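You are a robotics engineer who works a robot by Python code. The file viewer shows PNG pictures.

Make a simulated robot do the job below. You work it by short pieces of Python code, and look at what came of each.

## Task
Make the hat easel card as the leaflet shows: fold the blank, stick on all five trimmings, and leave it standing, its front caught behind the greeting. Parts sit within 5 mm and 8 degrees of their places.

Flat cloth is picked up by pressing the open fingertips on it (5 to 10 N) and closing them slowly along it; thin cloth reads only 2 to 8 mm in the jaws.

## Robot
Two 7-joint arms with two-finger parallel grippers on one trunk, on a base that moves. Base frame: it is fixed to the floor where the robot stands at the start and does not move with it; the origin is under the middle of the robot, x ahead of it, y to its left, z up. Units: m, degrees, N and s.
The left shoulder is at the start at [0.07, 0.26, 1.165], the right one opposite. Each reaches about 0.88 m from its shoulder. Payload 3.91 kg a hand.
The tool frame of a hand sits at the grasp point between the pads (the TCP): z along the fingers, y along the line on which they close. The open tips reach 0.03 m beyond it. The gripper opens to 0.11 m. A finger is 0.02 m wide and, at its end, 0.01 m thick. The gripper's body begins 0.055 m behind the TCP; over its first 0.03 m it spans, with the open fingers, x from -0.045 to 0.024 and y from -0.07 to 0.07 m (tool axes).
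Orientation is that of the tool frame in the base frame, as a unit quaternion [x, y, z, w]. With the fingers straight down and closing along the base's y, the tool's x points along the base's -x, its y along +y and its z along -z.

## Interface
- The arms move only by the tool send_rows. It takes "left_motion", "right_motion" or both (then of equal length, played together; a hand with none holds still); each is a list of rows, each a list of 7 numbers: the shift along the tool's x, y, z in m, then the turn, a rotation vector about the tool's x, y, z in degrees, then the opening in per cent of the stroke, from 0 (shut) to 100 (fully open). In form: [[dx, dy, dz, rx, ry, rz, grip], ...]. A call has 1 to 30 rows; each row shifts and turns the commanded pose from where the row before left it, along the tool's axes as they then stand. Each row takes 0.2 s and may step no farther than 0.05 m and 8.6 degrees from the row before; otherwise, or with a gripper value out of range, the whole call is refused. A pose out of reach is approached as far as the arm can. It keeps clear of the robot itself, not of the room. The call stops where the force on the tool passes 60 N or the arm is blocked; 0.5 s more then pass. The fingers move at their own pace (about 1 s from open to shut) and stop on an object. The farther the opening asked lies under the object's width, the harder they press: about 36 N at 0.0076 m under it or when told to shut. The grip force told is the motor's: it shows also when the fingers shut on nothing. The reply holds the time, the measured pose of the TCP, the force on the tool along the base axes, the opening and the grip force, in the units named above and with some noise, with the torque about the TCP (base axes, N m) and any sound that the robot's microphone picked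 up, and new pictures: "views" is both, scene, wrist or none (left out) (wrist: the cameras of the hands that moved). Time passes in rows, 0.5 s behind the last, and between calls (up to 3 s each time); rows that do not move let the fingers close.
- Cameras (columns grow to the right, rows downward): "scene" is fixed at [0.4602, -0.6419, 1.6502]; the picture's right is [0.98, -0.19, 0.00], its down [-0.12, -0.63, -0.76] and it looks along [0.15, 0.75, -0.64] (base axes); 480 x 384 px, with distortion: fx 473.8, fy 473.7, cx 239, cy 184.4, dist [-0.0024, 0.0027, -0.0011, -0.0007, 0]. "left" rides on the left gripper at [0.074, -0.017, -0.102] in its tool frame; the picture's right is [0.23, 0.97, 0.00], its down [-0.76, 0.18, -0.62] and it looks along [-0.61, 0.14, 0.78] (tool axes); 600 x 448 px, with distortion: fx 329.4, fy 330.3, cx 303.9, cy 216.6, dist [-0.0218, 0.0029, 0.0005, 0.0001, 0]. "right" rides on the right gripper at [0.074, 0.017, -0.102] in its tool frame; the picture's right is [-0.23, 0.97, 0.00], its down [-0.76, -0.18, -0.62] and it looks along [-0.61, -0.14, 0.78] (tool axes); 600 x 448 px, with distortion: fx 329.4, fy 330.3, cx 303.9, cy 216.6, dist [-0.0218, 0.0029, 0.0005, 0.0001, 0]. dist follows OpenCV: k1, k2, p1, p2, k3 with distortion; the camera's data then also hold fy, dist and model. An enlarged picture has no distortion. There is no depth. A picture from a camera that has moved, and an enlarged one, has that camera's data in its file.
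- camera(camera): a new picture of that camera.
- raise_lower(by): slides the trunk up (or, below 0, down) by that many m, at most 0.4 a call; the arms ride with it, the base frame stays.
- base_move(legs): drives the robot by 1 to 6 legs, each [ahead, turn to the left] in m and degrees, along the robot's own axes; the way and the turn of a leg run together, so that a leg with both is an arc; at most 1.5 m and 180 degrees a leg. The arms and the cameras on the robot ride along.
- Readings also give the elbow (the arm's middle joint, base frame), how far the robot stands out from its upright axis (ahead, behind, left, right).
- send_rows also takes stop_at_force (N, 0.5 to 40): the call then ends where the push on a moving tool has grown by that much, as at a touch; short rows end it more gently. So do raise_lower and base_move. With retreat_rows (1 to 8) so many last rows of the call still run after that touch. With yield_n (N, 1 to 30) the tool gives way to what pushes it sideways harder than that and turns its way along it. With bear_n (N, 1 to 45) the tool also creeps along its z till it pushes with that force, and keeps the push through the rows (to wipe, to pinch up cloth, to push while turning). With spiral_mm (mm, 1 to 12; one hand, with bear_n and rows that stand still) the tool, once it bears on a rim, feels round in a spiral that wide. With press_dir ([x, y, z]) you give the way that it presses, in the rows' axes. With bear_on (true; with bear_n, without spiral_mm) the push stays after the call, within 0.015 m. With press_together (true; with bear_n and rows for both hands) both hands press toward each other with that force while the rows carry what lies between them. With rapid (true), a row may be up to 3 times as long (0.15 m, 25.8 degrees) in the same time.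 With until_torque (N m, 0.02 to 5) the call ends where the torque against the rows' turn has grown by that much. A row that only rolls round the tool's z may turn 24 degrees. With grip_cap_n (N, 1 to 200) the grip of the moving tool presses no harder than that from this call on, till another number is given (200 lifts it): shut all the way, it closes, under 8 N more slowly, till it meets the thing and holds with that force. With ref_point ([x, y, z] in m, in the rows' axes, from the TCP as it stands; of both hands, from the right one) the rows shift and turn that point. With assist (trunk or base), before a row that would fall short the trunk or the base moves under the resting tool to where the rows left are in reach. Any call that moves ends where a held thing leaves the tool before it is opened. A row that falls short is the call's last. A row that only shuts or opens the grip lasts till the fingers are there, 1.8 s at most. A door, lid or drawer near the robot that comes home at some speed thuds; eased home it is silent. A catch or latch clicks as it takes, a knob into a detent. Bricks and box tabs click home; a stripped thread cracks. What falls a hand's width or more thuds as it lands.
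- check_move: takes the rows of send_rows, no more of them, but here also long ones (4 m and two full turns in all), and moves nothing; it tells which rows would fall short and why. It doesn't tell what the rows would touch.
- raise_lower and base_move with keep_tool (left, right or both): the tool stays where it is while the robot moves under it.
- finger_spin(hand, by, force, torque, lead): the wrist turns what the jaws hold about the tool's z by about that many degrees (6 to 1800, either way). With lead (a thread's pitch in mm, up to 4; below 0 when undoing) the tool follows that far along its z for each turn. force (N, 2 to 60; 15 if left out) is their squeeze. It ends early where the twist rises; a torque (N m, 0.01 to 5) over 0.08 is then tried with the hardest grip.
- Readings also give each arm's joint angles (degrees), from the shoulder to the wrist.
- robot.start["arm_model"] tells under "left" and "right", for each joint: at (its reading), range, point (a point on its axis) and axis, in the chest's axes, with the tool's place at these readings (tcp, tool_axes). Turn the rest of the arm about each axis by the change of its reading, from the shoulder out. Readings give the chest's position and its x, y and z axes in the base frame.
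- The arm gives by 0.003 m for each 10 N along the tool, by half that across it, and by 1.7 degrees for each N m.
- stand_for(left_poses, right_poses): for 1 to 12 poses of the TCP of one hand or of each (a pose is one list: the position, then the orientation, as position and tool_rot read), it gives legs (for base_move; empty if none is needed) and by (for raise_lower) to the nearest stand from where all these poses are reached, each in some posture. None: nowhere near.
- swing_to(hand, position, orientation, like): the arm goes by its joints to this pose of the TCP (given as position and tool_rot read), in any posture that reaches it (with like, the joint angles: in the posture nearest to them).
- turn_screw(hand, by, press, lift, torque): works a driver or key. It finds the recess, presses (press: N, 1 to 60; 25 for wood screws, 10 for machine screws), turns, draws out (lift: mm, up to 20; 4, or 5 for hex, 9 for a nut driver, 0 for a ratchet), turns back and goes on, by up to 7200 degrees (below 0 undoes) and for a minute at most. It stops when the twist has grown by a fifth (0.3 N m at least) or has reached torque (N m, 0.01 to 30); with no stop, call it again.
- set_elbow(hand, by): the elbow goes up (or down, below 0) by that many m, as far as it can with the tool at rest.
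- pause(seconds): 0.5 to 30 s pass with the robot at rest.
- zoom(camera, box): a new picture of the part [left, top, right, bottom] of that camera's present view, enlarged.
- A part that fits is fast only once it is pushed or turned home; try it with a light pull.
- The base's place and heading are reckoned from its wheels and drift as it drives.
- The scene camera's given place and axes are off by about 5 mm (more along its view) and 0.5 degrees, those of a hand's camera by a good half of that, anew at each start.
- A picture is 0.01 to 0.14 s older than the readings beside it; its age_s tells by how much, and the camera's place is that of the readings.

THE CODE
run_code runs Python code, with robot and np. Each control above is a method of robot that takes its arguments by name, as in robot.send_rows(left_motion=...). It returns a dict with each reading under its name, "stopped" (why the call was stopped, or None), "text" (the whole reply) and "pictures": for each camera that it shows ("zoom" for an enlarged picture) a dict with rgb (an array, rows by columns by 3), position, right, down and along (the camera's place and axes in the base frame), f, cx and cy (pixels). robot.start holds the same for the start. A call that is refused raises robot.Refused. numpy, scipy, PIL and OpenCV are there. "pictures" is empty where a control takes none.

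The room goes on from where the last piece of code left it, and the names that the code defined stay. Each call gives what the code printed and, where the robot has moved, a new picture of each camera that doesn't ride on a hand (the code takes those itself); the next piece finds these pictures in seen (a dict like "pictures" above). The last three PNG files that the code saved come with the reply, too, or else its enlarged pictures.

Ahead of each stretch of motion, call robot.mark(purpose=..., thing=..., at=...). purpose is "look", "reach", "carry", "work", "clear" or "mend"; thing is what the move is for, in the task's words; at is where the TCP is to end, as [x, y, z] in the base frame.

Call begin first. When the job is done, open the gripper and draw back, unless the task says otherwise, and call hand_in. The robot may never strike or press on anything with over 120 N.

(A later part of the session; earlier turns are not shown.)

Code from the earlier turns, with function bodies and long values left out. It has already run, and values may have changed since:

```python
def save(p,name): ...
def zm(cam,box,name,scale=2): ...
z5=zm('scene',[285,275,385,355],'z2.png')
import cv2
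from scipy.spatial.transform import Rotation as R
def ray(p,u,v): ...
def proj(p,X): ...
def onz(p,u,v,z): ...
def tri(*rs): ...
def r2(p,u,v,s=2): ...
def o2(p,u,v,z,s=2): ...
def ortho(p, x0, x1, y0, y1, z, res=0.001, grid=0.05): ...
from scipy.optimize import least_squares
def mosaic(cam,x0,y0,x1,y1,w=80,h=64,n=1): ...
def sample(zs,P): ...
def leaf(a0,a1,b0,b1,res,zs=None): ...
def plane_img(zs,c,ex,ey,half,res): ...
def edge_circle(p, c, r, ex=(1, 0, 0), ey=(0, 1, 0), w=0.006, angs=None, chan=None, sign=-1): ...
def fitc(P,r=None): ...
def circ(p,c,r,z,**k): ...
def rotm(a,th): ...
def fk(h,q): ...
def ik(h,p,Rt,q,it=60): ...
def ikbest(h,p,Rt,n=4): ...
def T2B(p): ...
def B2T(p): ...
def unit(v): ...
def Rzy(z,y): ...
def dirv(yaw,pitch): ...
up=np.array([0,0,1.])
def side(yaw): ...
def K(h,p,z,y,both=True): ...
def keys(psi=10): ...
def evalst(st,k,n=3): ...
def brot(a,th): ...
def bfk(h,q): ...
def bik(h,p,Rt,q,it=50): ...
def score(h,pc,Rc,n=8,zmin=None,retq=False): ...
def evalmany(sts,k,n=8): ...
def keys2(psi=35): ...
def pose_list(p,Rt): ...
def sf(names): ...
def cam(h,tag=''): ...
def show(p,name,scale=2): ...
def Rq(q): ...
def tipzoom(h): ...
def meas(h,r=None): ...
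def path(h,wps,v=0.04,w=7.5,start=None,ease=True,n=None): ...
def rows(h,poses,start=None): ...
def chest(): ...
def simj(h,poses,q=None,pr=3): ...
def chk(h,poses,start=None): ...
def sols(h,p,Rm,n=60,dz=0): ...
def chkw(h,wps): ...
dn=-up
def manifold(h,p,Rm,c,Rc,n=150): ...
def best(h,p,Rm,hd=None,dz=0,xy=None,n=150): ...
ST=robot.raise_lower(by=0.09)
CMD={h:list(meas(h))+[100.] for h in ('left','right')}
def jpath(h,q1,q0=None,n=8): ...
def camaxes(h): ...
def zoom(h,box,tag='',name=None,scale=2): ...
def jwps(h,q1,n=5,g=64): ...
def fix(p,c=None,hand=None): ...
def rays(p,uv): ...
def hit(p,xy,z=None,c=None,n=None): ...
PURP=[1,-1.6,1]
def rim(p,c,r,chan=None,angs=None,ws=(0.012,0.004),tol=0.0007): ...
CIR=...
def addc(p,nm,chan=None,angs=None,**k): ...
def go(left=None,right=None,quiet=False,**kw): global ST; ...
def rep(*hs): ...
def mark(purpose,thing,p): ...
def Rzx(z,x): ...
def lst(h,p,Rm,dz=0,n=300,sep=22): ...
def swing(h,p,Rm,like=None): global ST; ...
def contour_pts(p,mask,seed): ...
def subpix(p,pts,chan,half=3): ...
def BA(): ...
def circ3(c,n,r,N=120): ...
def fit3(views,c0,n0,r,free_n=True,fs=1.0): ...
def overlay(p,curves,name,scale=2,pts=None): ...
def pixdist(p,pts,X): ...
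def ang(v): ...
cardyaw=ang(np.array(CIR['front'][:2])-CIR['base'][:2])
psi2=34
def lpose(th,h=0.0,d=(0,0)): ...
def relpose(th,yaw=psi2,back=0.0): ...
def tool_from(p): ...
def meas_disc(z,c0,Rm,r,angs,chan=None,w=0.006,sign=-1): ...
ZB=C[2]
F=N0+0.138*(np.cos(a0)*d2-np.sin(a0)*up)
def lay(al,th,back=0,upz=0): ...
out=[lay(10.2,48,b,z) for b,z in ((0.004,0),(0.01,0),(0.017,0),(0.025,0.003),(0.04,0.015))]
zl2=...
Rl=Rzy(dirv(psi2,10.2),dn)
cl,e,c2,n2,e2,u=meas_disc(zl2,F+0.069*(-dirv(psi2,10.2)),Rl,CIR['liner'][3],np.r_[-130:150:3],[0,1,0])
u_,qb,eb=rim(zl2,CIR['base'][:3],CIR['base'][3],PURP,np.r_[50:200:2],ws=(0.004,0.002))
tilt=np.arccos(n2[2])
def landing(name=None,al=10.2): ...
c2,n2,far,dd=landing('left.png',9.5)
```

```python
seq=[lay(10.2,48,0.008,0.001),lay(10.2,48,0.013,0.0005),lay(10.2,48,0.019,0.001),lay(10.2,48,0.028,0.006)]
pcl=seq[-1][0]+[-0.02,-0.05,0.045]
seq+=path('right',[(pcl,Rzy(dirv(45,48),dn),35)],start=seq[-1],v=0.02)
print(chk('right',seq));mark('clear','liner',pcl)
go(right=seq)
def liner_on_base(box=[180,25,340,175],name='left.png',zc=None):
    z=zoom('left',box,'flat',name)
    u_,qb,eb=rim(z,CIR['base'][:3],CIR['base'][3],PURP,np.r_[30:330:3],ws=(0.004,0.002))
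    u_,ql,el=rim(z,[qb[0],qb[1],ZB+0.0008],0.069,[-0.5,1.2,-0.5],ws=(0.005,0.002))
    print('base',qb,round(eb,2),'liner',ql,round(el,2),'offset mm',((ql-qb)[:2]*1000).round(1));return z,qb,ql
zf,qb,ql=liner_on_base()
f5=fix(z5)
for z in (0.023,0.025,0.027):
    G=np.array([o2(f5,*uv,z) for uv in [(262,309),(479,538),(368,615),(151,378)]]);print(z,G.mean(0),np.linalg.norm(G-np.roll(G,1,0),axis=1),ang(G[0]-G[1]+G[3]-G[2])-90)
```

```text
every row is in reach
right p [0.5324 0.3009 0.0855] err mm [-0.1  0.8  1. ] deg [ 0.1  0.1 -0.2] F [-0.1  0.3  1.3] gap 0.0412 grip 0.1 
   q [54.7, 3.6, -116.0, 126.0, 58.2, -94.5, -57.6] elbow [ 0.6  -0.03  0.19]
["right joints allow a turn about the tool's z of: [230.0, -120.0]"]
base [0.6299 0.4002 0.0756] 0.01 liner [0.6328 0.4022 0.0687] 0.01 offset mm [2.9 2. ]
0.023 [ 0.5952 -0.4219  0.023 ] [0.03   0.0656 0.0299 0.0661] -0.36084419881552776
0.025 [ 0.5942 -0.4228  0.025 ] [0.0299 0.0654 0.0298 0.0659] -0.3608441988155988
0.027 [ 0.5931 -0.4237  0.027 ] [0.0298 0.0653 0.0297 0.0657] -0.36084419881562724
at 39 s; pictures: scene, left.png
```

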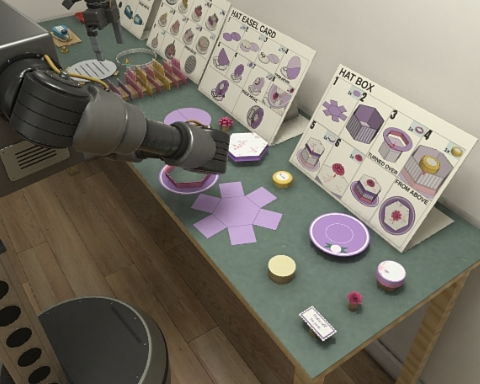

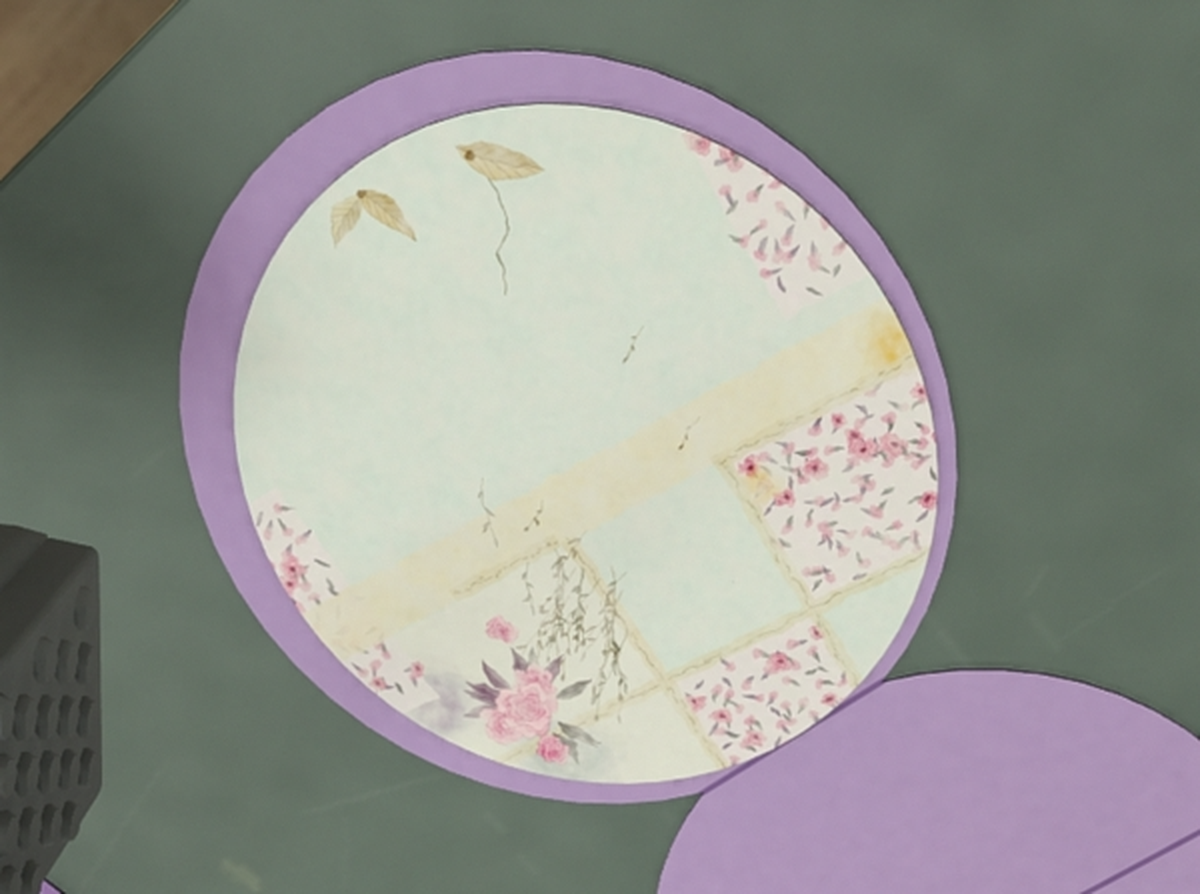

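```python
from scipy.ndimage import map_coordinates as mc, gaussian_filter1d
A_=leaf(0.255,0.34,-0.002,0.078,0.00008).astype(float);g=cv2.GaussianBlur(A_.mean(2),(0,0),2.5)
def darkc(c,r,angs,w=12):
    pts=[]
    for a in np.radians(angs):
        rr=np.arange(r-w,r+w,0.25);v=mc(g,[c[1]-rr*np.sin(a),c[0]+rr*np.cos(a)],order=1);k=v.argmin()
        if 0<k<len(rr)-1:pts.append([c[0]+rr[k]*np.cos(a),c[1]-rr[k]*np.sin(a)])
    pts=np.array(pts);s=least_squares(lambda q:np.hypot(*(pts-q[:2]).T)-q[2],[*c,r],loss='soft_l1');return s.x,np.median(abs(s.fun))
b_=darkc((531,501),422,np.arange(82,278,2));l_=darkc((527,501),386,np.arange(88,268,2));print(b_,l_)
sc=0.0756/b_[0][2];print('liner offset mm',(l_[0][:2]-b_[0][:2])*sc*1000,'r',l_[0][2]*sc)
row=g[360:650].mean(0);col=g[:,260:380].mean(1)
xs=[a+row[a:b].argmin() for a,b in ((225,250),(385,410))];ys=[a+col[a:b].argmin() for a,b in ((312,335),(670,695))];print(xs,ys,(np.mean(xs)-b_[0][0])*sc,(np.mean(ys)-b_[0][1])*sc,np.diff(xs)*sc,np.diff(ys)*sc)
print('apex',[(680+g[a:b,680:720].mean(0).argmin()-b_[0][0])*sc for a,b in ((85,105),(900,918))])
```

```text
(array([530.7957, 502.477 , 420.9098]), np.float64(0.3862704999229152)) (array([516.5655, 502.2321, 386.1602]), np.float64(0.35025630132525976))
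liner offset mm [-2.5559 -0.044 ] r 0.06935860809986012
[np.int64(240), np.int64(396)] [np.int64(323), np.int64(680)] -0.03822043042650949 -0.00017548592315058721 [0.028] [0.0641]
apex [np.float64(0.02985211859052757), np.float64(0.029672507643253066)]
at 39 s; pictures: none, as the robot has not moved
```

```python
cy=np.radians(cardyaw);CX=np.array([np.cos(cy),np.sin(cy),0]);CY=np.array([-np.sin(cy),np.cos(cy),0])
Cb=np.array([qb[0],qb[1],ZB]);Ltar=Cb-0.0022*CX;Lnow=np.array([ql[0],ql[1],ZB]);dl=Ltar-Lnow;print(dl,ang(dl))
for yaw in (21,10,0):
    Rp=Rzx(dirv(yaw+180,88),dirv(yaw+180,0));pp=Lnow+(0.0687+0.013)*dirv(yaw,0)+[0,0,0.03]
    print(yaw);lst('left',pp,Rp)
    w=path('left',[(pp+[0,0,0.06],Rp,0),(pp,Rp,0)]);print(chk('left',w))
```

```text
[-0.0051 -0.0019  0.    ] -159.47266232740603
21
     [ 79  22 -99  83 -76  -7 165] score 7 elbow [0.57 0.61 0.35]
every row is in reach
10
     [  84   18 -110   83  -69   -1  158] score 14 elbow [0.59 0.59 0.38]
     [  97   11 -137   87  -45   11  170] score 2 elbow [0.6  0.55 0.45]
every row is in reach
0
     [  88   15 -117   83  -64    3  152] score 20 elbow [0.6  0.57 0.4 ]
     [  98    8 -139   87  -43   12  163] score 8 elbow [0.61 0.53 0.45]
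     [ 76  18 -92  78 -82 -10 144] score 2 elbow [0.58 0.58 0.33]
every row is in reach
at 39 s; pictures: scene
```

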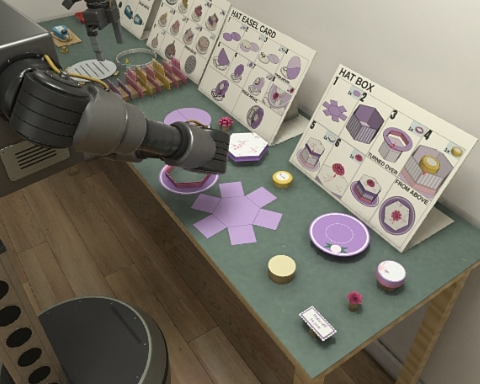

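```python
yawp=12;Rp=Rzx(dirv(yawp,88),dirv(yawp+180,0))
EDGE=np.array([0.01,0,0.03])   # leading bottom edge of the shut fingers, tool axes
def byedge(e,Rm): return np.array(e)-Rm@EDGE
e0=Lnow+(0.0687+0.003)*dirv(yawp,0)
pL=path('left',[(byedge(e0+[0,0,0.06],Rp),Rp,0),(byedge(e0+[0,0,0.005],Rp),Rp,0)],v=0.035)
print(len(pL),chk('left',pL));mark('mend','liner (nudge to its place)',pL[-1][0])
go(left=pL)
zz=zoom('left',[140,0,460,240],'nudge','left.png')
p0,R0=tool_from(zz);print('edge',p0+R0@EDGE,'wanted',e0,np.degrees(R.from_matrix(R0@Rp.T).as_rotvec()))
```

```text
12 every row is in reach
left p [0.7118 0.4202 0.0269] err mm [ 0.1  1.2 -0.5] deg [-0.   0.2 -0.1] F [ 0.4 -0.2 -0.5] gap 0.0 grip 27.8 
   q [87.9, 19.3, -115.5, 88.7, -63.2, -3.2, 164.8] elbow [0.59 0.59 0.4 ]
["left joints allow a turn about the tool's z of: [350.0, -10.0]"]
edge [ 0.7037  0.4181 -0.0016] wanted [ 0.7029  0.4171 -0.0079] [ 0.0219  0.1559 -0.1019]
at 42 s; pictures: scene, left.png
```

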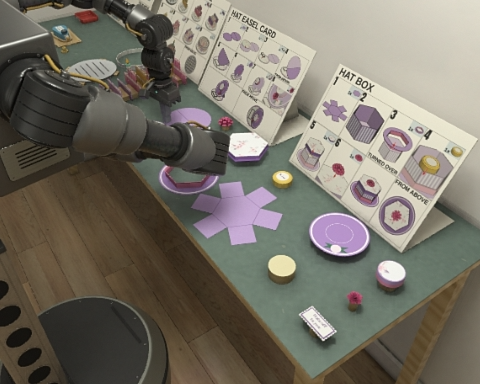

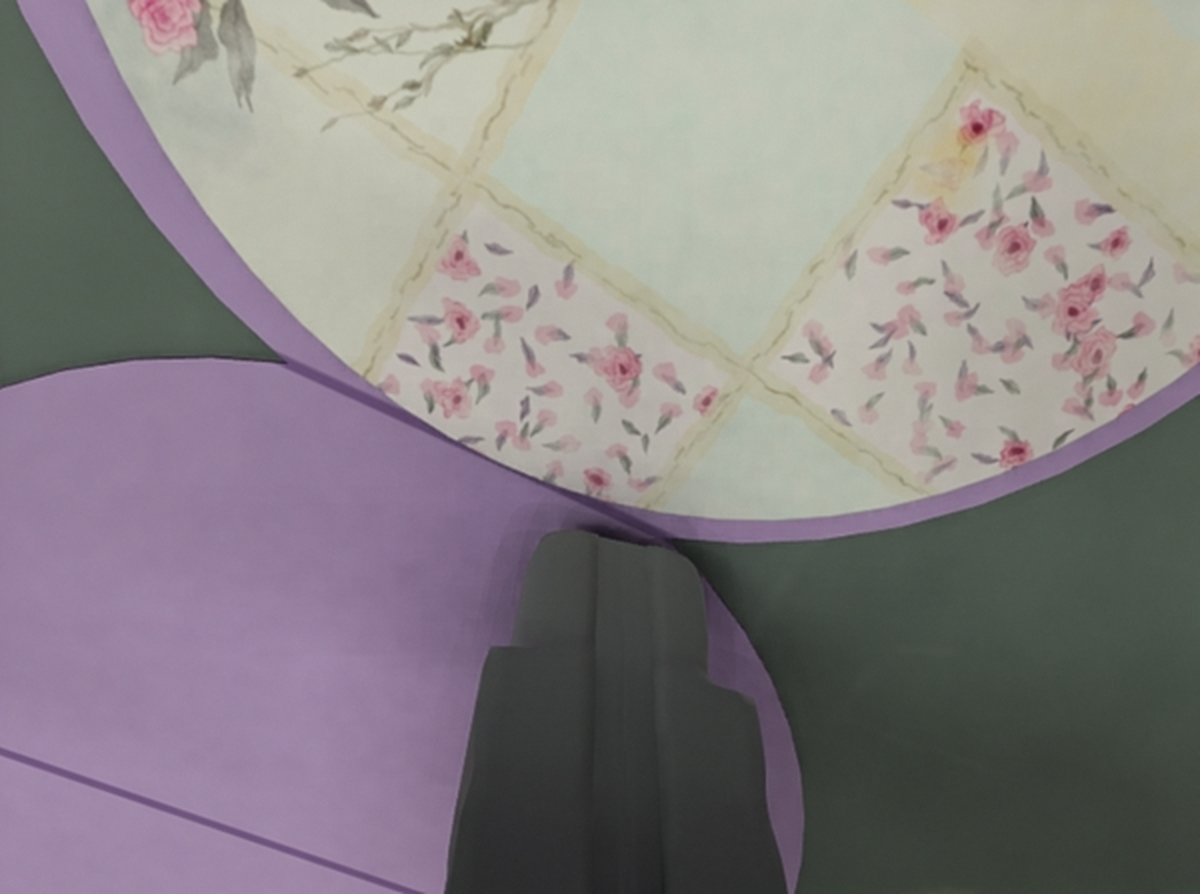

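```python
fz=fix(zz)
for dz in (0.0,0.0008,0.002):
    u_,q_,e_=rim(zz,[ql[0],ql[1],ZB+dz],0.0687,[-0.3,1.2,-0.3],np.r_[-60:75:1.5],ws=(0.004,0.002));print(dz,q_,e_)
print(proj(fz,p0+np.array([[0.01,0,0.03],[0.01,0.004,0.03],[0.01,-0.004,0.03]])@R0.T)*2)
print('tip ray on blank',o2(fz,628,541,ZB),'rim',o2(fz,633,506,ZB+0.0008))
show(zoom('left',[280,115,340,160],'nudge'),'left.png')
```

```text
0.0 [0.6342 0.4038 0.0696] 0.017244922316361766
0.0008 [0.6342 0.4037 0.0692] 0.01473098296628228
0.002 [0.6342 0.4035 0.0686] 0.012951778862582697
[[623.043  539.5598]
 [655.5925 546.5453]
 [590.2338 532.5186]]
tip ray on blank [ 0.7066  0.4201 -0.0079] rim [ 0.7017  0.4185 -0.0071]
at 42 s; pictures: left.png
```

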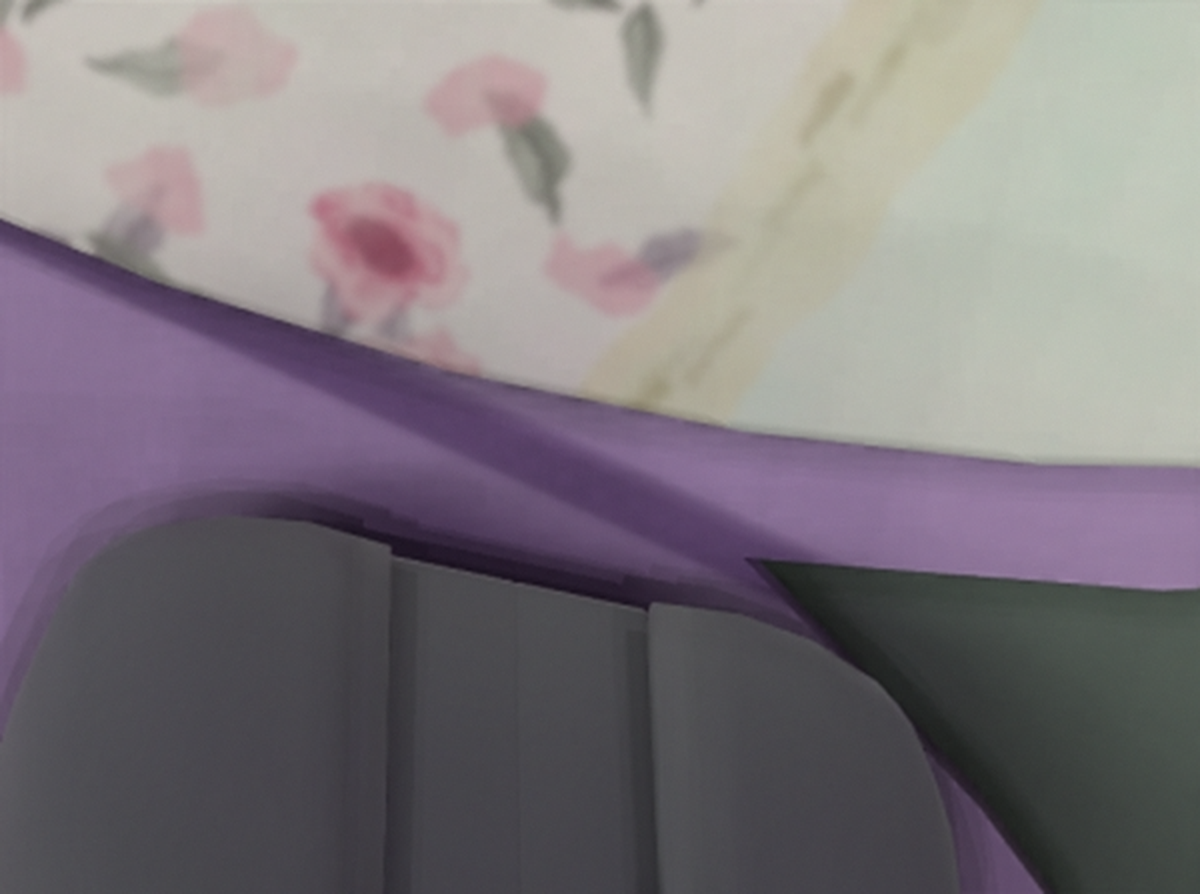

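```python
pc=CMD['left'][0].copy();sh=0.0015*dirv(yawp,0)
seq=[(pc+sh*min(1,(i+1)/2)-[0,0,z],Rp,0) for i,z in enumerate([0.0015,0.003]+list(np.arange(0.0035,0.0085,0.0005)))]
go(left=seq,stop_at_force=1.5)
print(ST['text'])
zz2=zoom('left',[140,0,460,240],'nudge','left.png');p1,R1=tool_from(zz2);print('edge',p1+R1@EDGE,'cmd start',pc+Rp@EDGE)
```

```text
STOPPED: stopped in row 11 (left hand): the force on the tool changed by as much as was asked; the commanded pose now lies on the row's line, as far along as the tool got
left p [0.7135 0.4204 0.0208] err mm [0. 0. 0.] deg [0. 0. 0.] F [-0.2 -0.4  0.4] gap 0.0 grip 27.7 
   q [87.1, 19.0, -115.6, 87.7, -62.8, -3.5, 164.2] elbow [0.59 0.59 0.4 ]
["left joints allow a turn about the tool's z of: [350.0, -10.0]", "stopped in row 11 (left hand): the force on the tool changed by as much as was asked; the commanded pose now lies on the row's line, as far along as the tool got"]
t: 44.8
left_position: [0.4902, 0.6675, 0.8508]
left_tool_rot: [-0.301, 0.953, 0.005, 0.015]
left_force: [0.0, -0.4, 0.4]
left_torque: [0.02, 0.03, 0.01]
left_finger_gap: 0.0
left_gripper_force: 27.7
left_joint angles: [87.1, 19.0, -115.6, 87.7, -62.8, -3.5, 164.2]
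left_elbow: [0.3075, 0.7737, 1.2254]
right_position: [0.3705, 0.4864, 0.9153]
right_tool_rot: [0.916, -0.178, 0.068, -0.352]
right_force: [0.3, -0.1, 0.5]
right_torque: [0.0, -0.02, 0.01]
right_finger_gap: 0.0381
right_gripper_force: 0.1
right_joint angles: [54.2, 3.9, -115.4, 125.9, 57.2, -94.4, -57.3]
right_elbow: [0.5577, 0.2115, 1.0208]
left joints allow a turn about the tool's z of: [350.0, -10.0]
trunk travel left (down, up): [-0.765, 0.175]
robot x, y, heading: [0.1094, 0.2459, 29.9]
stands out: [0.589, 0.284, 0.435, 0.339]
chest position: [0.1073, 0.2489, 1.256]
chest axes: [[0.8669, 0.4985, -0.0001], [-0.4985, 0.8669, -0.0001], [0.0, 0.0001, 1.0]]
stopped in row 11 (left hand): the force on the tool changed by as much as was asked; the commanded pose now lies on the row's line, as far along as the tool got
edge [ 0.7048  0.4173 -0.0088] cmd start [ 0.7029  0.4171 -0.0029]
at 45 s; pictures: scene, left.png
```

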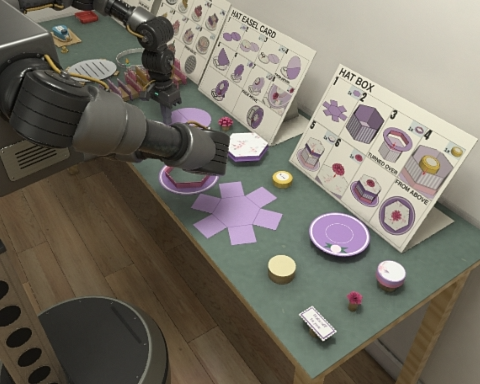

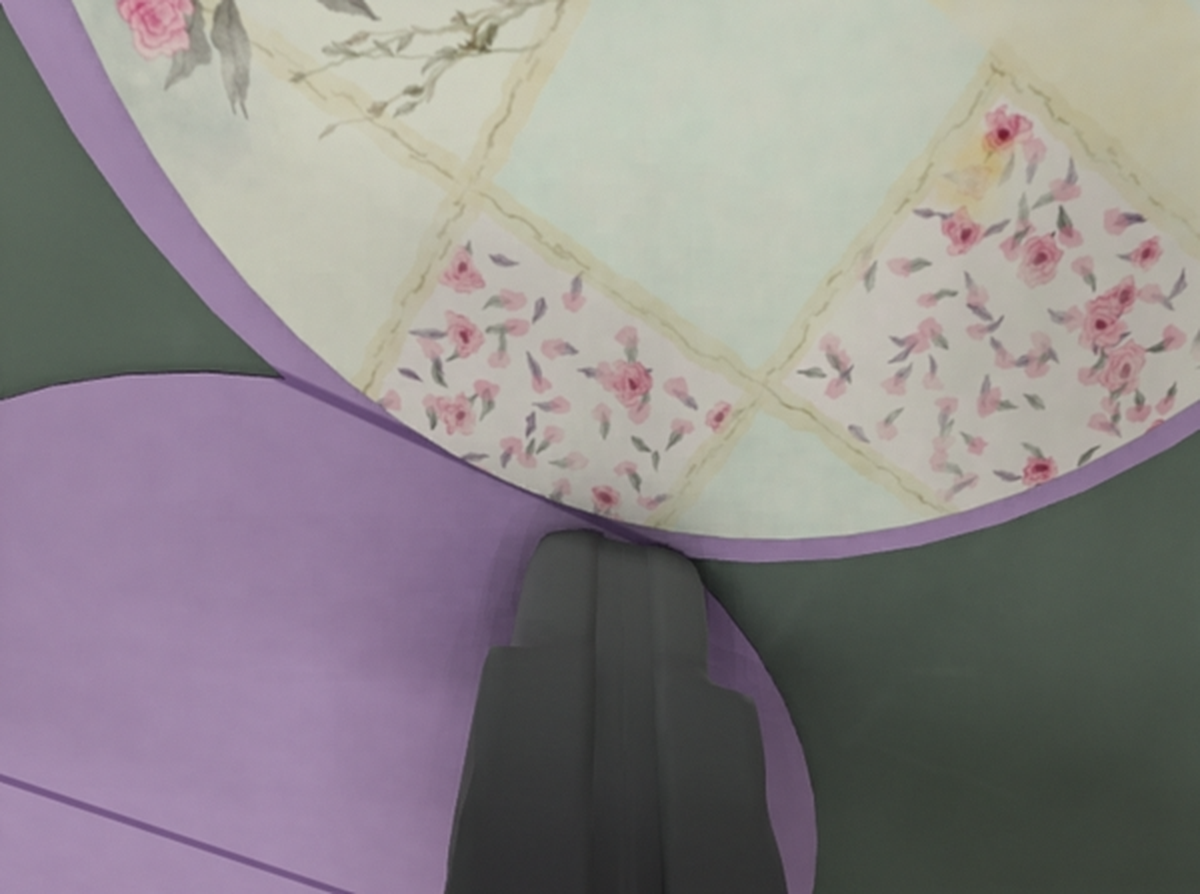

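```python
CMD['left'][:2]=[pc+sh-[0,0,0.0063],Rp];pt=CMD['left'][0].copy();ZTOUCH=(pt+Rp@EDGE)[2]
pd=unit(dl)
go(left=[(pt+[0,0,0.0002],Rp,0)]+[(pt+[0,0,0.0002]+d*pd,Rp,0) for d in (0.001,0.003,0.005,0.0065)])
def near_meas(name='left.png'):
    z=zoom('left',[100,0,500,240],'nudge',name)
    u_,b_,e1=rim(z,[qb[0],qb[1],ZB-0.0005],0.0756,PURP,np.r_[-70:-22:1,35:80:1],ws=(0.008,0.002))
    u2,l_,e2=rim(z,[ql[0],ql[1],ZB+0.0003],0.0687,[-0.3,1.2,-0.3],np.r_[-70:80:1.5],ws=(0.007,0.002))
    print('base',b_,round(e1,2),'liner',l_,round(e2,2),'offset mm',((l_-b_)[:2]*1000).round(1));return z
near_meas();
```

```text
left p [0.7073 0.4172 0.0219] err mm [0.2 0.2 0.6] deg [-0.   0.1 -0. ] F [ 0.2 -0.1 -0.4] gap 0.0 grip 27.3 
   q [87.1, 19.2, -115.3, 89.4, -63.2, -4.3, 165.5] elbow [0.59 0.59 0.39]
["left joints allow a turn about the tool's z of: [350.0, -10.0]"]
base [0.6302 0.4007 0.0763] 0.01 liner [0.6304 0.4024 0.0695] 0.02 offset mm [0.3 1.7]
at 46 s; pictures: scene, left.png
```

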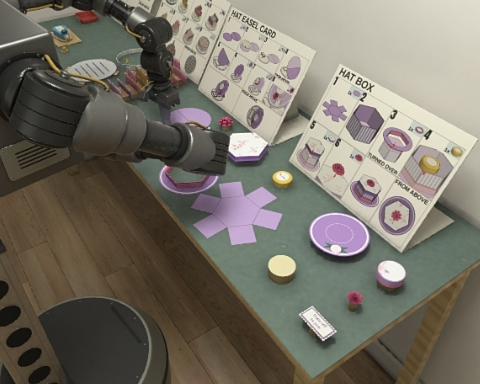

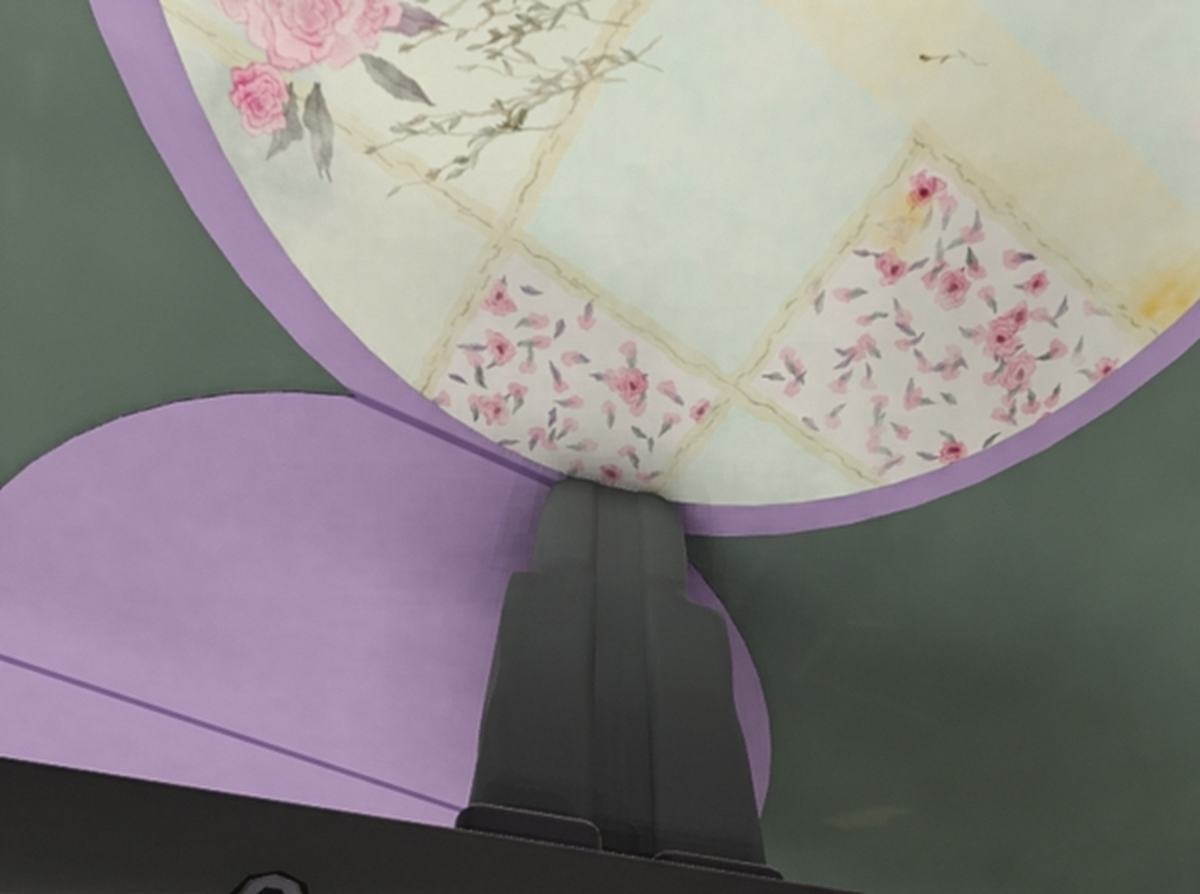

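```python
pt=CMD['left'][0].copy();pd=dirv(222,0)
go(left=[(pt+d*pd,Rp,0) for d in (0.0012,0.0024,0.003)])
near_meas();
```

```text
left p [0.7061 0.4151 0.0216] err mm [1.3 0.1 0.3] deg [-0.   0.1 -0. ] F [ 1.3 -0.  -0.2] gap 0.0 grip 27.6 
   q [87.0, 19.2, -115.3, 89.8, -63.3, -4.5, 165.9] elbow [0.59 0.59 0.39]
["left joints allow a turn about the tool's z of: [350.0, -10.0]"]
base [0.6305 0.4004 0.0761] 0.02 liner [0.629  0.4018 0.0693] 0.04 offset mm [-1.5  1.4]
at 47 s; pictures: scene, left.png
```

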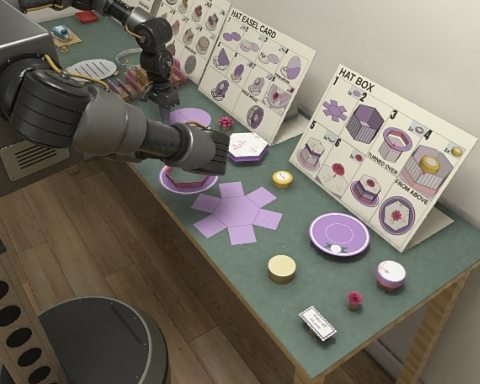

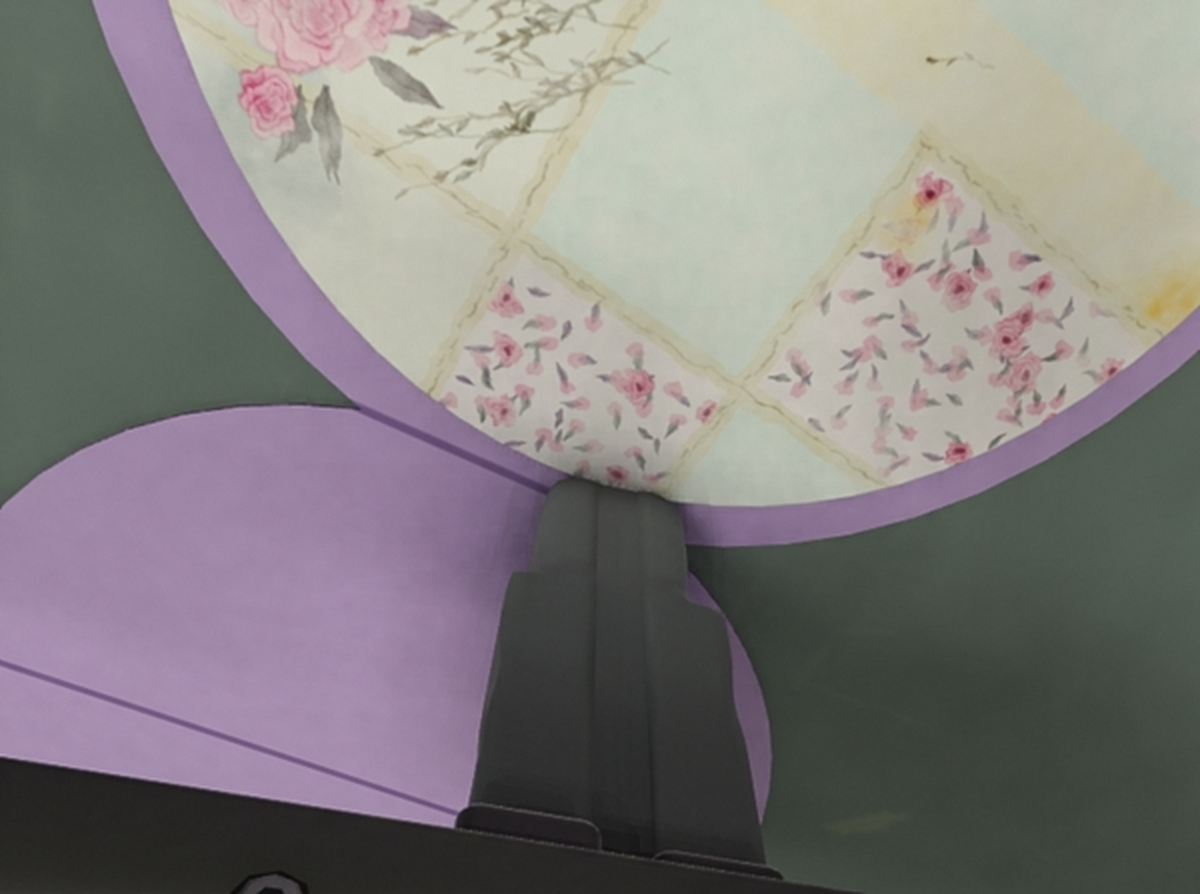

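```python
CMD['right'][2]=35
GP=np.array([0.594,-0.423,0.025]);GT=Cb-0.0382*CX+[0,0,0.0068]
def gpose(top,tilt,sx,yaw=0,h=0):
    # closing across the width; tool leaning so that it points left and down; lowest finger corner 1.2 mm over the block's bottom
    Rm=R.from_euler('z',yaw,degrees=True).as_matrix()@Rzy(dirv(90,90-tilt),[sx,0,0]);t=np.radians(tilt)
    tip=np.array(top)+[0,0,-0.0048+0.01*np.sin(t)+h];return tip-0.03*Rm[:,2],Rm
for tilt in (12,22):
  for sx in (1,-1):
    print('tilt',tilt,'sx',sx,'camera side',gpose(GP,tilt,sx)[1][:,0].round(2));print('  pick');lst('right',*gpose(GP,tilt,sx),sep=40);print('  place');lst('right',*gpose(GT,tilt,sx,cardyaw),sep=40)
    p,Rm=gpose(GP,tilt,sx);p2,R2=gpose(GT,tilt,sx,cardyaw)
    w=path('right',[(np.array([0.66,0.05,0.13]),Rzy(dirv(80,60),[sx,0,0]) if sx<0 else Rzy(dirv(60,60),[-1,0,-1]),50),(p+[0.02,0.04,0.09],Rm,50),(p,Rm,50),(p+[0.02,0.04,0.08],Rm,0),(np.array([0.68,0.0,0.11]),Rm,0),(p2+[0,-0.02,0.06],R2,0),(p2,R2,0)],v=0.048,w=8)
    print('  ',len(w),chk('right',w)[:200])
```

```text
tilt 12 sx 1 camera side [0.   0.98 0.21]
  pick
     [  99   39  125   83   61   17 -115] score 22 elbow [ 0.6  -0.29  0.45]
     [ -48  117  -23   89   -9   29 -150] score 18 elbow [ 0.47 -0.39  0.51]
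     [ 121   53  145   88   19   29 -136] score 2 elbow [ 0.53 -0.35  0.51]
  place
     [ 68 -16 -89  72 -77 -23 -89] score 7 elbow [0.61 0.11 0.29]
   62 right hand would fall short: row 3, 4, 5, 6, 7, 8, 9, 10, 11, 12, 13, 14, 15, 16, 17, 18, 19, 20, 21 (row 3: joint 5, 6 at its end (1 is at the shoulder); short by 0.085 m and 8.0 degrees; another pos
tilt 12 sx -1 camera side [ 0.   -0.98 -0.21]
  pick
     [-40 102  -5  86 -43  24  12] score 26 elbow [ 0.41 -0.42  0.47]
     [ 98  39 125  82  62  17  66] score 22 elbow [ 0.6  -0.29  0.45]
     [ 100   88 -126   82  -63   16    2] score 21 elbow [ 0.38 -0.43  0.41]
     [ 55  88 -78  81 -67  14   1] score 17 elbow [ 0.38 -0.43  0.41]
     [-51 120 -27  89  -1  30  34] score 15 elbow [ 0.49 -0.38  0.52]
  place
     [ 69 -16 -91  72 -75 -21  92] score 7 elbow [0.61 0.11 0.3 ]
   52 right hand would fall short: row 4, 5, 6, 7, 8, 9, 10, 11, 12, 13, 14, 15, 16, 17, 18, 19, 20, 21, 22, 23, 24, 25, 26, 27 (row 4: joint 6 at its end (1 is at the shoulder); short by 0.06 m and 12.0 de
tilt 22 sx 1 camera side [0.   0.93 0.37]
  pick
     [ -50  111  -18   80  -12   43 -155] score 16 elbow [ 0.45 -0.4   0.49]
     [  99   49  132   70   67   29 -109] score 15 elbow [ 0.56 -0.33  0.44]
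     [ 26  82 -42  66 -78  21 166] score 6 elbow [ 0.39 -0.43  0.37]
     [ 58  85 -83  70 -69  28 171] score 1 elbow [ 0.4  -0.43  0.4 ]
     [ -66  124  -35   78   35   40 -128] score 0 elbow [ 0.52 -0.36  0.48]
  place
     [ 64  -8 -87  83 -69 -27 -93] score 15 elbow [0.62 0.06 0.27]
     [  93  -18 -130   89  -29   -6  -65] score 5 elbow [0.63 0.12 0.42]
   64 right hand would fall short: row 3, 4, 5, 6, 7, 8, 9, 10, 11, 12, 13, 14, 15, 16, 17, 18, 19, 20, 21, 22 (row 3: joint 5, 6 at its end (1 is at the shoulder); short by 0.081 m and 9.0 degrees; another
tilt 22 sx -1 camera side [ 0.   -0.93 -0.37]
  pick
     [  90   85 -121   72  -63   31   -5] score 21 elbow [ 0.4  -0.43  0.41]
     [-48 106  -8  79 -28  42  15] score 18 elbow [ 0.43 -0.42  0.47]
     [ 98  49 131  70  68  28  71] score 16 elbow [ 0.56 -0.33  0.44]
     [ 56  85 -80  69 -70  27  -9] score 14 elbow [ 0.39 -0.43  0.39]
     [-57 118 -28  80  13  43  39] score 9 elbow [ 0.49 -0.38  0.49]
  place
     [ 65  -8 -87  83 -68 -27  88] score 15 elbow [0.62 0.06 0.27]
     [  92  -17 -129   89  -30   -6  114] score 6 elbow [0.63 0.11 0.42]
   52 right hand would fall short: row 4, 5, 6, 7, 8, 9, 10, 11, 12, 13, 14, 15, 16, 17, 18, 19, 20, 21, 22, 23, 24, 25, 26, 27 (row 4: joint 5, 6 at its end (1 is at the shoulder); short by 0.062 m and 12.
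at 47 s; pictures: scene
```

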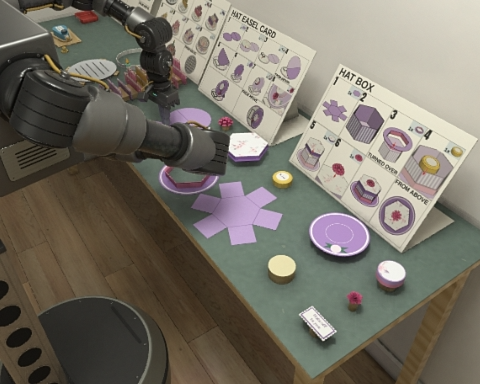

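```python
TILT=20
gp,Rg=gpose(GP,TILT,-1);gt,Rgt=gpose(GT,TILT,-1,cardyaw)
def qik(h,p,Rm,q0):
    c,Rc=chest();q,e,m=ik(h,Rc.T@(p-c),Rc.T@Rm,np.radians(q0),25);return np.degrees(q)
gpre=gp+[0,0,0.045]-0.01*Rg[:,2]
q1=qik('right',gpre,Rg,[90,85,-121,72,-63,31,-5]);print(q1.round());jpath('right',q1,n=6)
def guided(h,q1,end,n=5,q0=None,zmin=0.13,g=None):
    c,Rc=chest();q0=np.array(ST[h+'_joint angles'] if q0 is None else q0,float);out=[]
    for u in np.linspace(0,1,n+1)[1:-1]:
        x,Rm,P,A=fk(h,np.radians(q0+(np.array(q1)-q0)*u));p=c+Rc@x;p[2]=max(p[2],zmin);out.append((p,Rc@Rm,end[2] if g is None else g))
    return out+[end]
wA=guided('right',q1,(gpre,Rg,50));pA=path('right',wA,v=0.045,w=7.5);print(len(pA),chk('right',pA))
q2=qik('right',gt+[0,0,0.03],Rgt,[65,-8,-87,83,-68,-27,88]);jpath('right',q2,q1,n=6)
for ex in (0.62,0.68):
    wB=[(gp,Rg,50),(gp+[0,0.01,0.06],Rg,0),(np.array([ex,-0.1,0.12]),Rg,0),(np.array([ex,0.15,0.12]),Rg,0),(gt+[0,-0.02,0.05],Rgt,0),(gt,Rgt,0)]
    print(ex,chkw('right',wA+wB))
```

```text
[ 82.  89. -96.  74. -78.  24.  -8.]
   [0.534 0.301 0.086] z [ 0.48  0.47 -0.74] y [-0.53 -0.52 -0.67] elbow [ 0.59 -0.03  0.19]
   [0.662 0.256 0.072] z [ 0.69  0.46 -0.56] y [-0.27 -0.56 -0.78] elbow [ 0.61 -0.12  0.22]
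   [0.762 0.165 0.045] z [ 0.72  0.44 -0.55] y [-0.12 -0.69 -0.71] elbow [ 0.61 -0.2   0.27]
   [0.823 0.013 0.015] z [ 0.64  0.33 -0.69] y [-0.2  -0.8  -0.57] elbow [ 0.58 -0.28  0.31]
   [ 0.816 -0.178  0.01 ] z [ 0.45  0.17 -0.88] y [-0.48 -0.78 -0.4 ] elbow [ 0.53 -0.35  0.36]
   [ 0.728 -0.346  0.042] z [ 0.18  0.13 -0.98] y [-0.83 -0.51 -0.22] elbow [ 0.46 -0.4   0.39]
   [ 0.594 -0.437  0.106] z [ 0.    0.34 -0.94] y [-1. -0.  0.] elbow [ 0.38 -0.43  0.42]
27 every row is in reach
   [ 0.594 -0.437  0.106] z [ 0.    0.34 -0.94] y [-1. -0.  0.] elbow [ 0.38 -0.43  0.42]
   [ 0.688 -0.336  0.077] z [-0.08  0.26 -0.96] y [-1.   -0.02  0.08] elbow [ 0.48 -0.4   0.4 ]
   [ 0.752 -0.207  0.053] z [-0.1   0.19 -0.98] y [-1.   -0.03  0.09] elbow [ 0.56 -0.33  0.38]
   [ 0.779 -0.057  0.035] z [-0.07  0.15 -0.99] y [-1.   -0.03  0.07] elbow [ 0.63 -0.24  0.36]
   [0.761 0.102 0.027] z [-0.03  0.17 -0.99] y [-1.   -0.03  0.03] elbow [ 0.66 -0.14  0.35]
   [0.698 0.257 0.034] z [ 0.01  0.23 -0.97] y [-1.   -0.01 -0.01] elbow [ 0.66 -0.03  0.34]
   [0.591 0.391 0.056] z [ 0.01  0.34 -0.94] y [-1.    0.02  0.  ] elbow [0.64 0.07 0.33]
0.62 every row is in reach
0.68 every row is in reach
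at 47 s; pictures: scene
```

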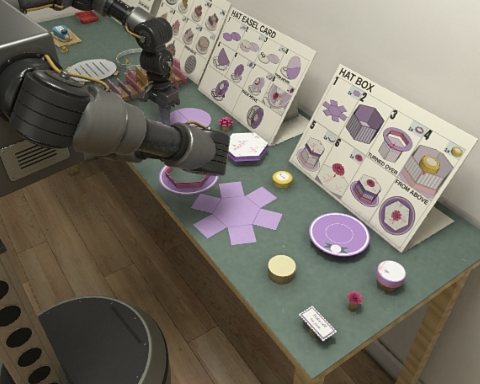

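```python
wA=guided('right',q1,(gpre,Rg,50));
for i,wp in enumerate(wA[:-1]):
    wp[0][0]=min(wp[0][0],(0.63,0.73,0.75,0.72)[i]);wp[0][1]-=(0.03,0.02,0,0)[i]
pA=path('right',wA,v=0.045,w=7.5);a=chk('right',pA);print(len(pA),a,chkw('right',wA+wB))
Rpr=Rzx(dn,dirv(160,0));Lc=Cb+[-0.002,0.001,0]
pl0=CMD['left'][0].copy()
pL=[(pl0+[0.0008,0.0002,0.001],Rp,0),(pl0+[0.001,0.0003,0.006],Rp,0),(pl0+[0.001,0.0003,0.012],Rp,0)]
pL+=path('left',[(Lc+[0.02,0.005,0.045],Rzx(dn,dirv(170,0)),0),(np.r_[Lc[:2],ZTOUCH+0.0008+0.03+0.003],Rpr,0)],start=pL[-1],n=16)
b=chk('left',pL);print(b)
if a.startswith('every') and b.startswith('every'):
    mark('reach','greeting',gpre)
    go(left=pL,right=pA)
    mark('work','liner (press down)',np.r_[Lc[:2],ZTOUCH+0.031])
    pp=CMD['left'][0].copy()
    go(left=[(pp-[0,0,z],Rpr,0) for z in (0.002,0.0035,0.0048,0.0058,0.0058,0.0058,0.0058,0.0058)])
    show(cam('left','press'),'left.png');show(cam('right','pregreet'),'right.png')
```

```text
25 right hand would fall short: row 6, 7, 8, 14, 15, 16, 17, 18, 19, 20, 21, 22, 23, 24, 25 (row 6: the arm can't take that pose from this posture; short by 0.03 m and 2.0 degrees; another posture of the arm reaches the last pose; with assist the robot looks for a place from which the rows are in reach) every row is in reach
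every row is in reach
at 47 s; pictures: scene
```

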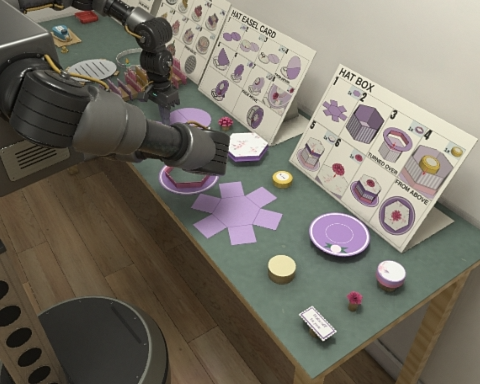

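```python
wA=guided('right',q1,(gpre,Rg,50));pA=path('right',wA,v=0.045,w=7.5);a=chk('right',pA);print(a)
pL=pL[:3]+[pL[2]]*1+pL[3:]
if a.startswith('every'):
    mark('reach','greeting',gpre)
    go(left=pL,right=pA)
    mark('work','liner (press down)',np.r_[Lc[:2],ZTOUCH+0.031])
    pp=CMD['left'][0].copy()
    go(left=[(pp-[0,0,z],Rpr,0) for z in (0.002,0.0035,0.0048,0.0058,0.0058,0.0058,0.0058,0.0058)])
    show(cam('left','press'),'left.png');show(cam('right','pregreet'),'right.png')
```

```text
every row is in reach
left p [0.6267 0.4014 0.0244] err mm [-1.2  0.1 -0.2] deg [0.  0.  0.2] F [0.1 0.1 0.6] gap 0.0 grip 28.0 
   q [88.4, 20.5, -119.2, 106.7, -61.7, -9.6, 147.6] elbow [0.58 0.6  0.41]
right p [ 0.5926 -0.4385  0.1051] err mm [-1.4 -1.8 -1.1] deg [0.1 0.1 0. ] F [ 0.4  0.1 -1. ] gap 0.0551 grip 0.0 
   q [50.3, 88.3, -64.2, 73.5, -79.5, 22.7, -8.7] elbow [ 0.38 -0.43  0.42]
["left joints allow a turn about the tool's z of: [320.0, -20.0]", "right joints allow a turn about the tool's z of: [180.0, -160.0]"]
left p [0.6283 0.4004 0.0214] err mm [ 0.4 -0.9  2.6] deg [ 0.1 -0.   0.2] F [0.6 0.7 8.6] gap 0.0 grip 27.4 
   q [88.0, 20.3, -119.2, 106.2, -61.6, -9.8, 147.3] elbow [0.59 0.6  0.4 ]
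["left joints allow a turn about the tool's z of: [320.0, -30.0]"]
at 56 s; pictures: scene, left.png, right.png
```

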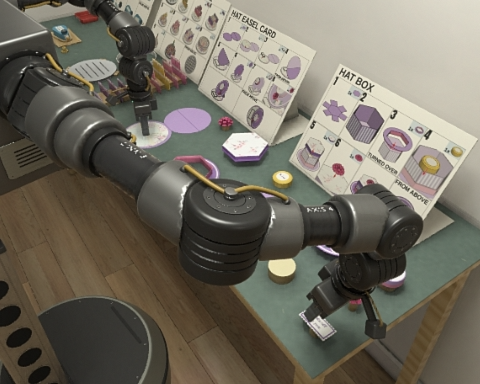

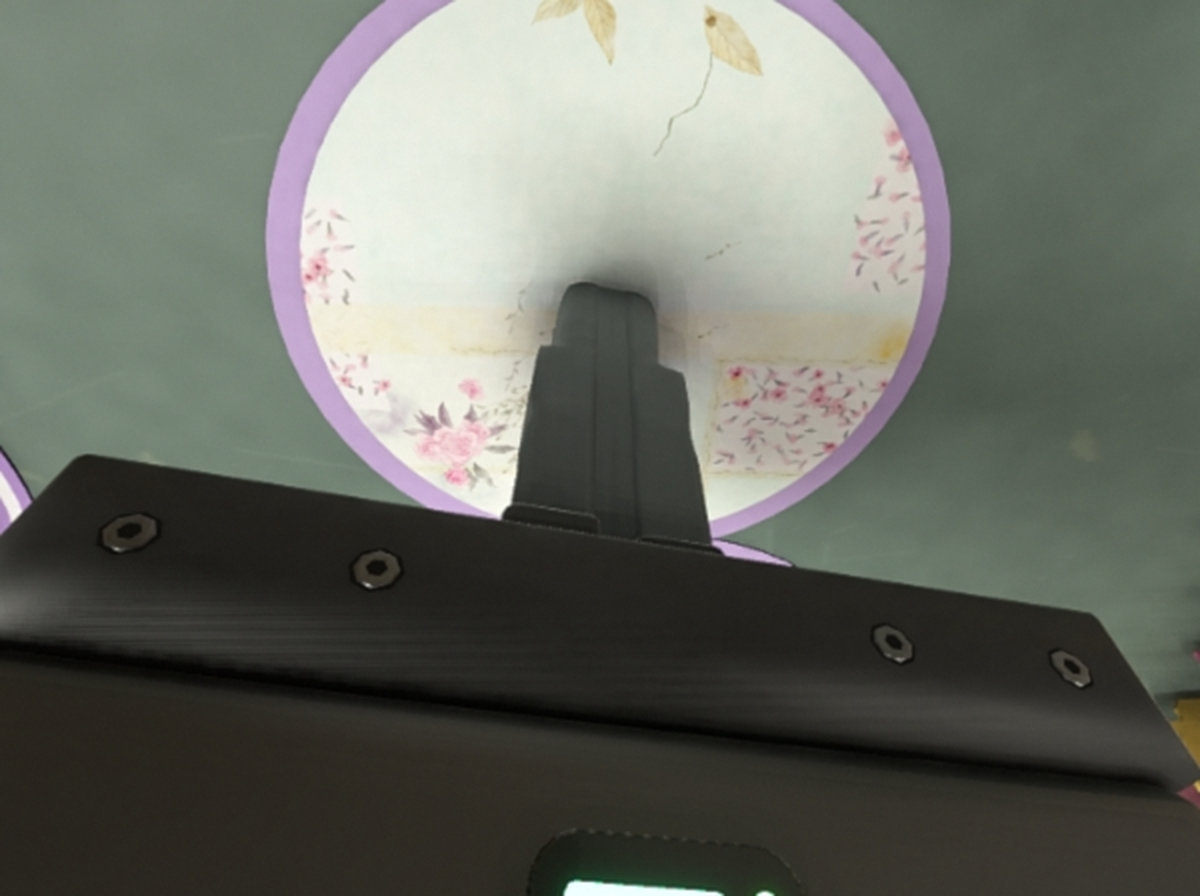

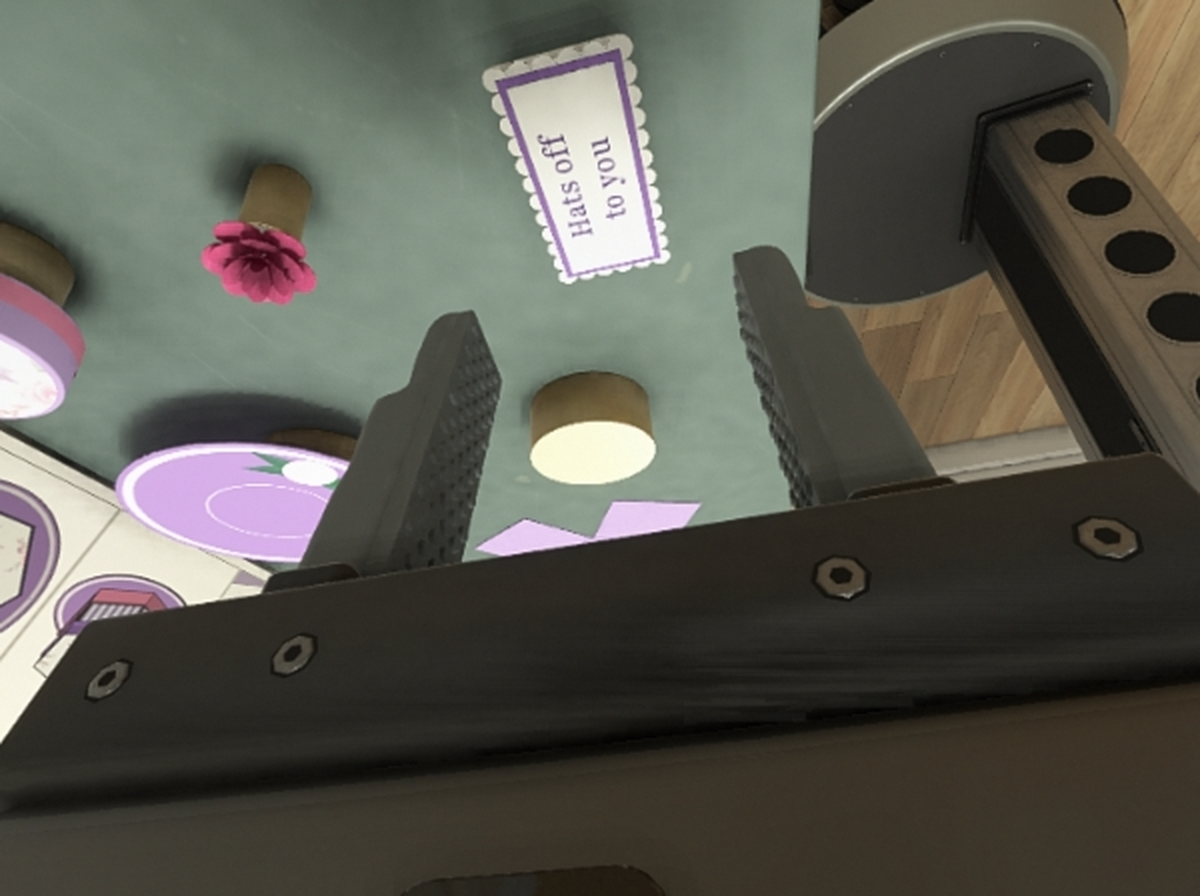

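```python
zg=zoom('right',[220,5,360,150],'greet','right.png')
zg2=zoom('right',[230,10,330,60],'greet','z1.png')
zg3=zoom('right',[0,60,240,300],'rose','z2.png')
```

```text
at 56 s; pictures: right.png, z1.png, z2.png
```

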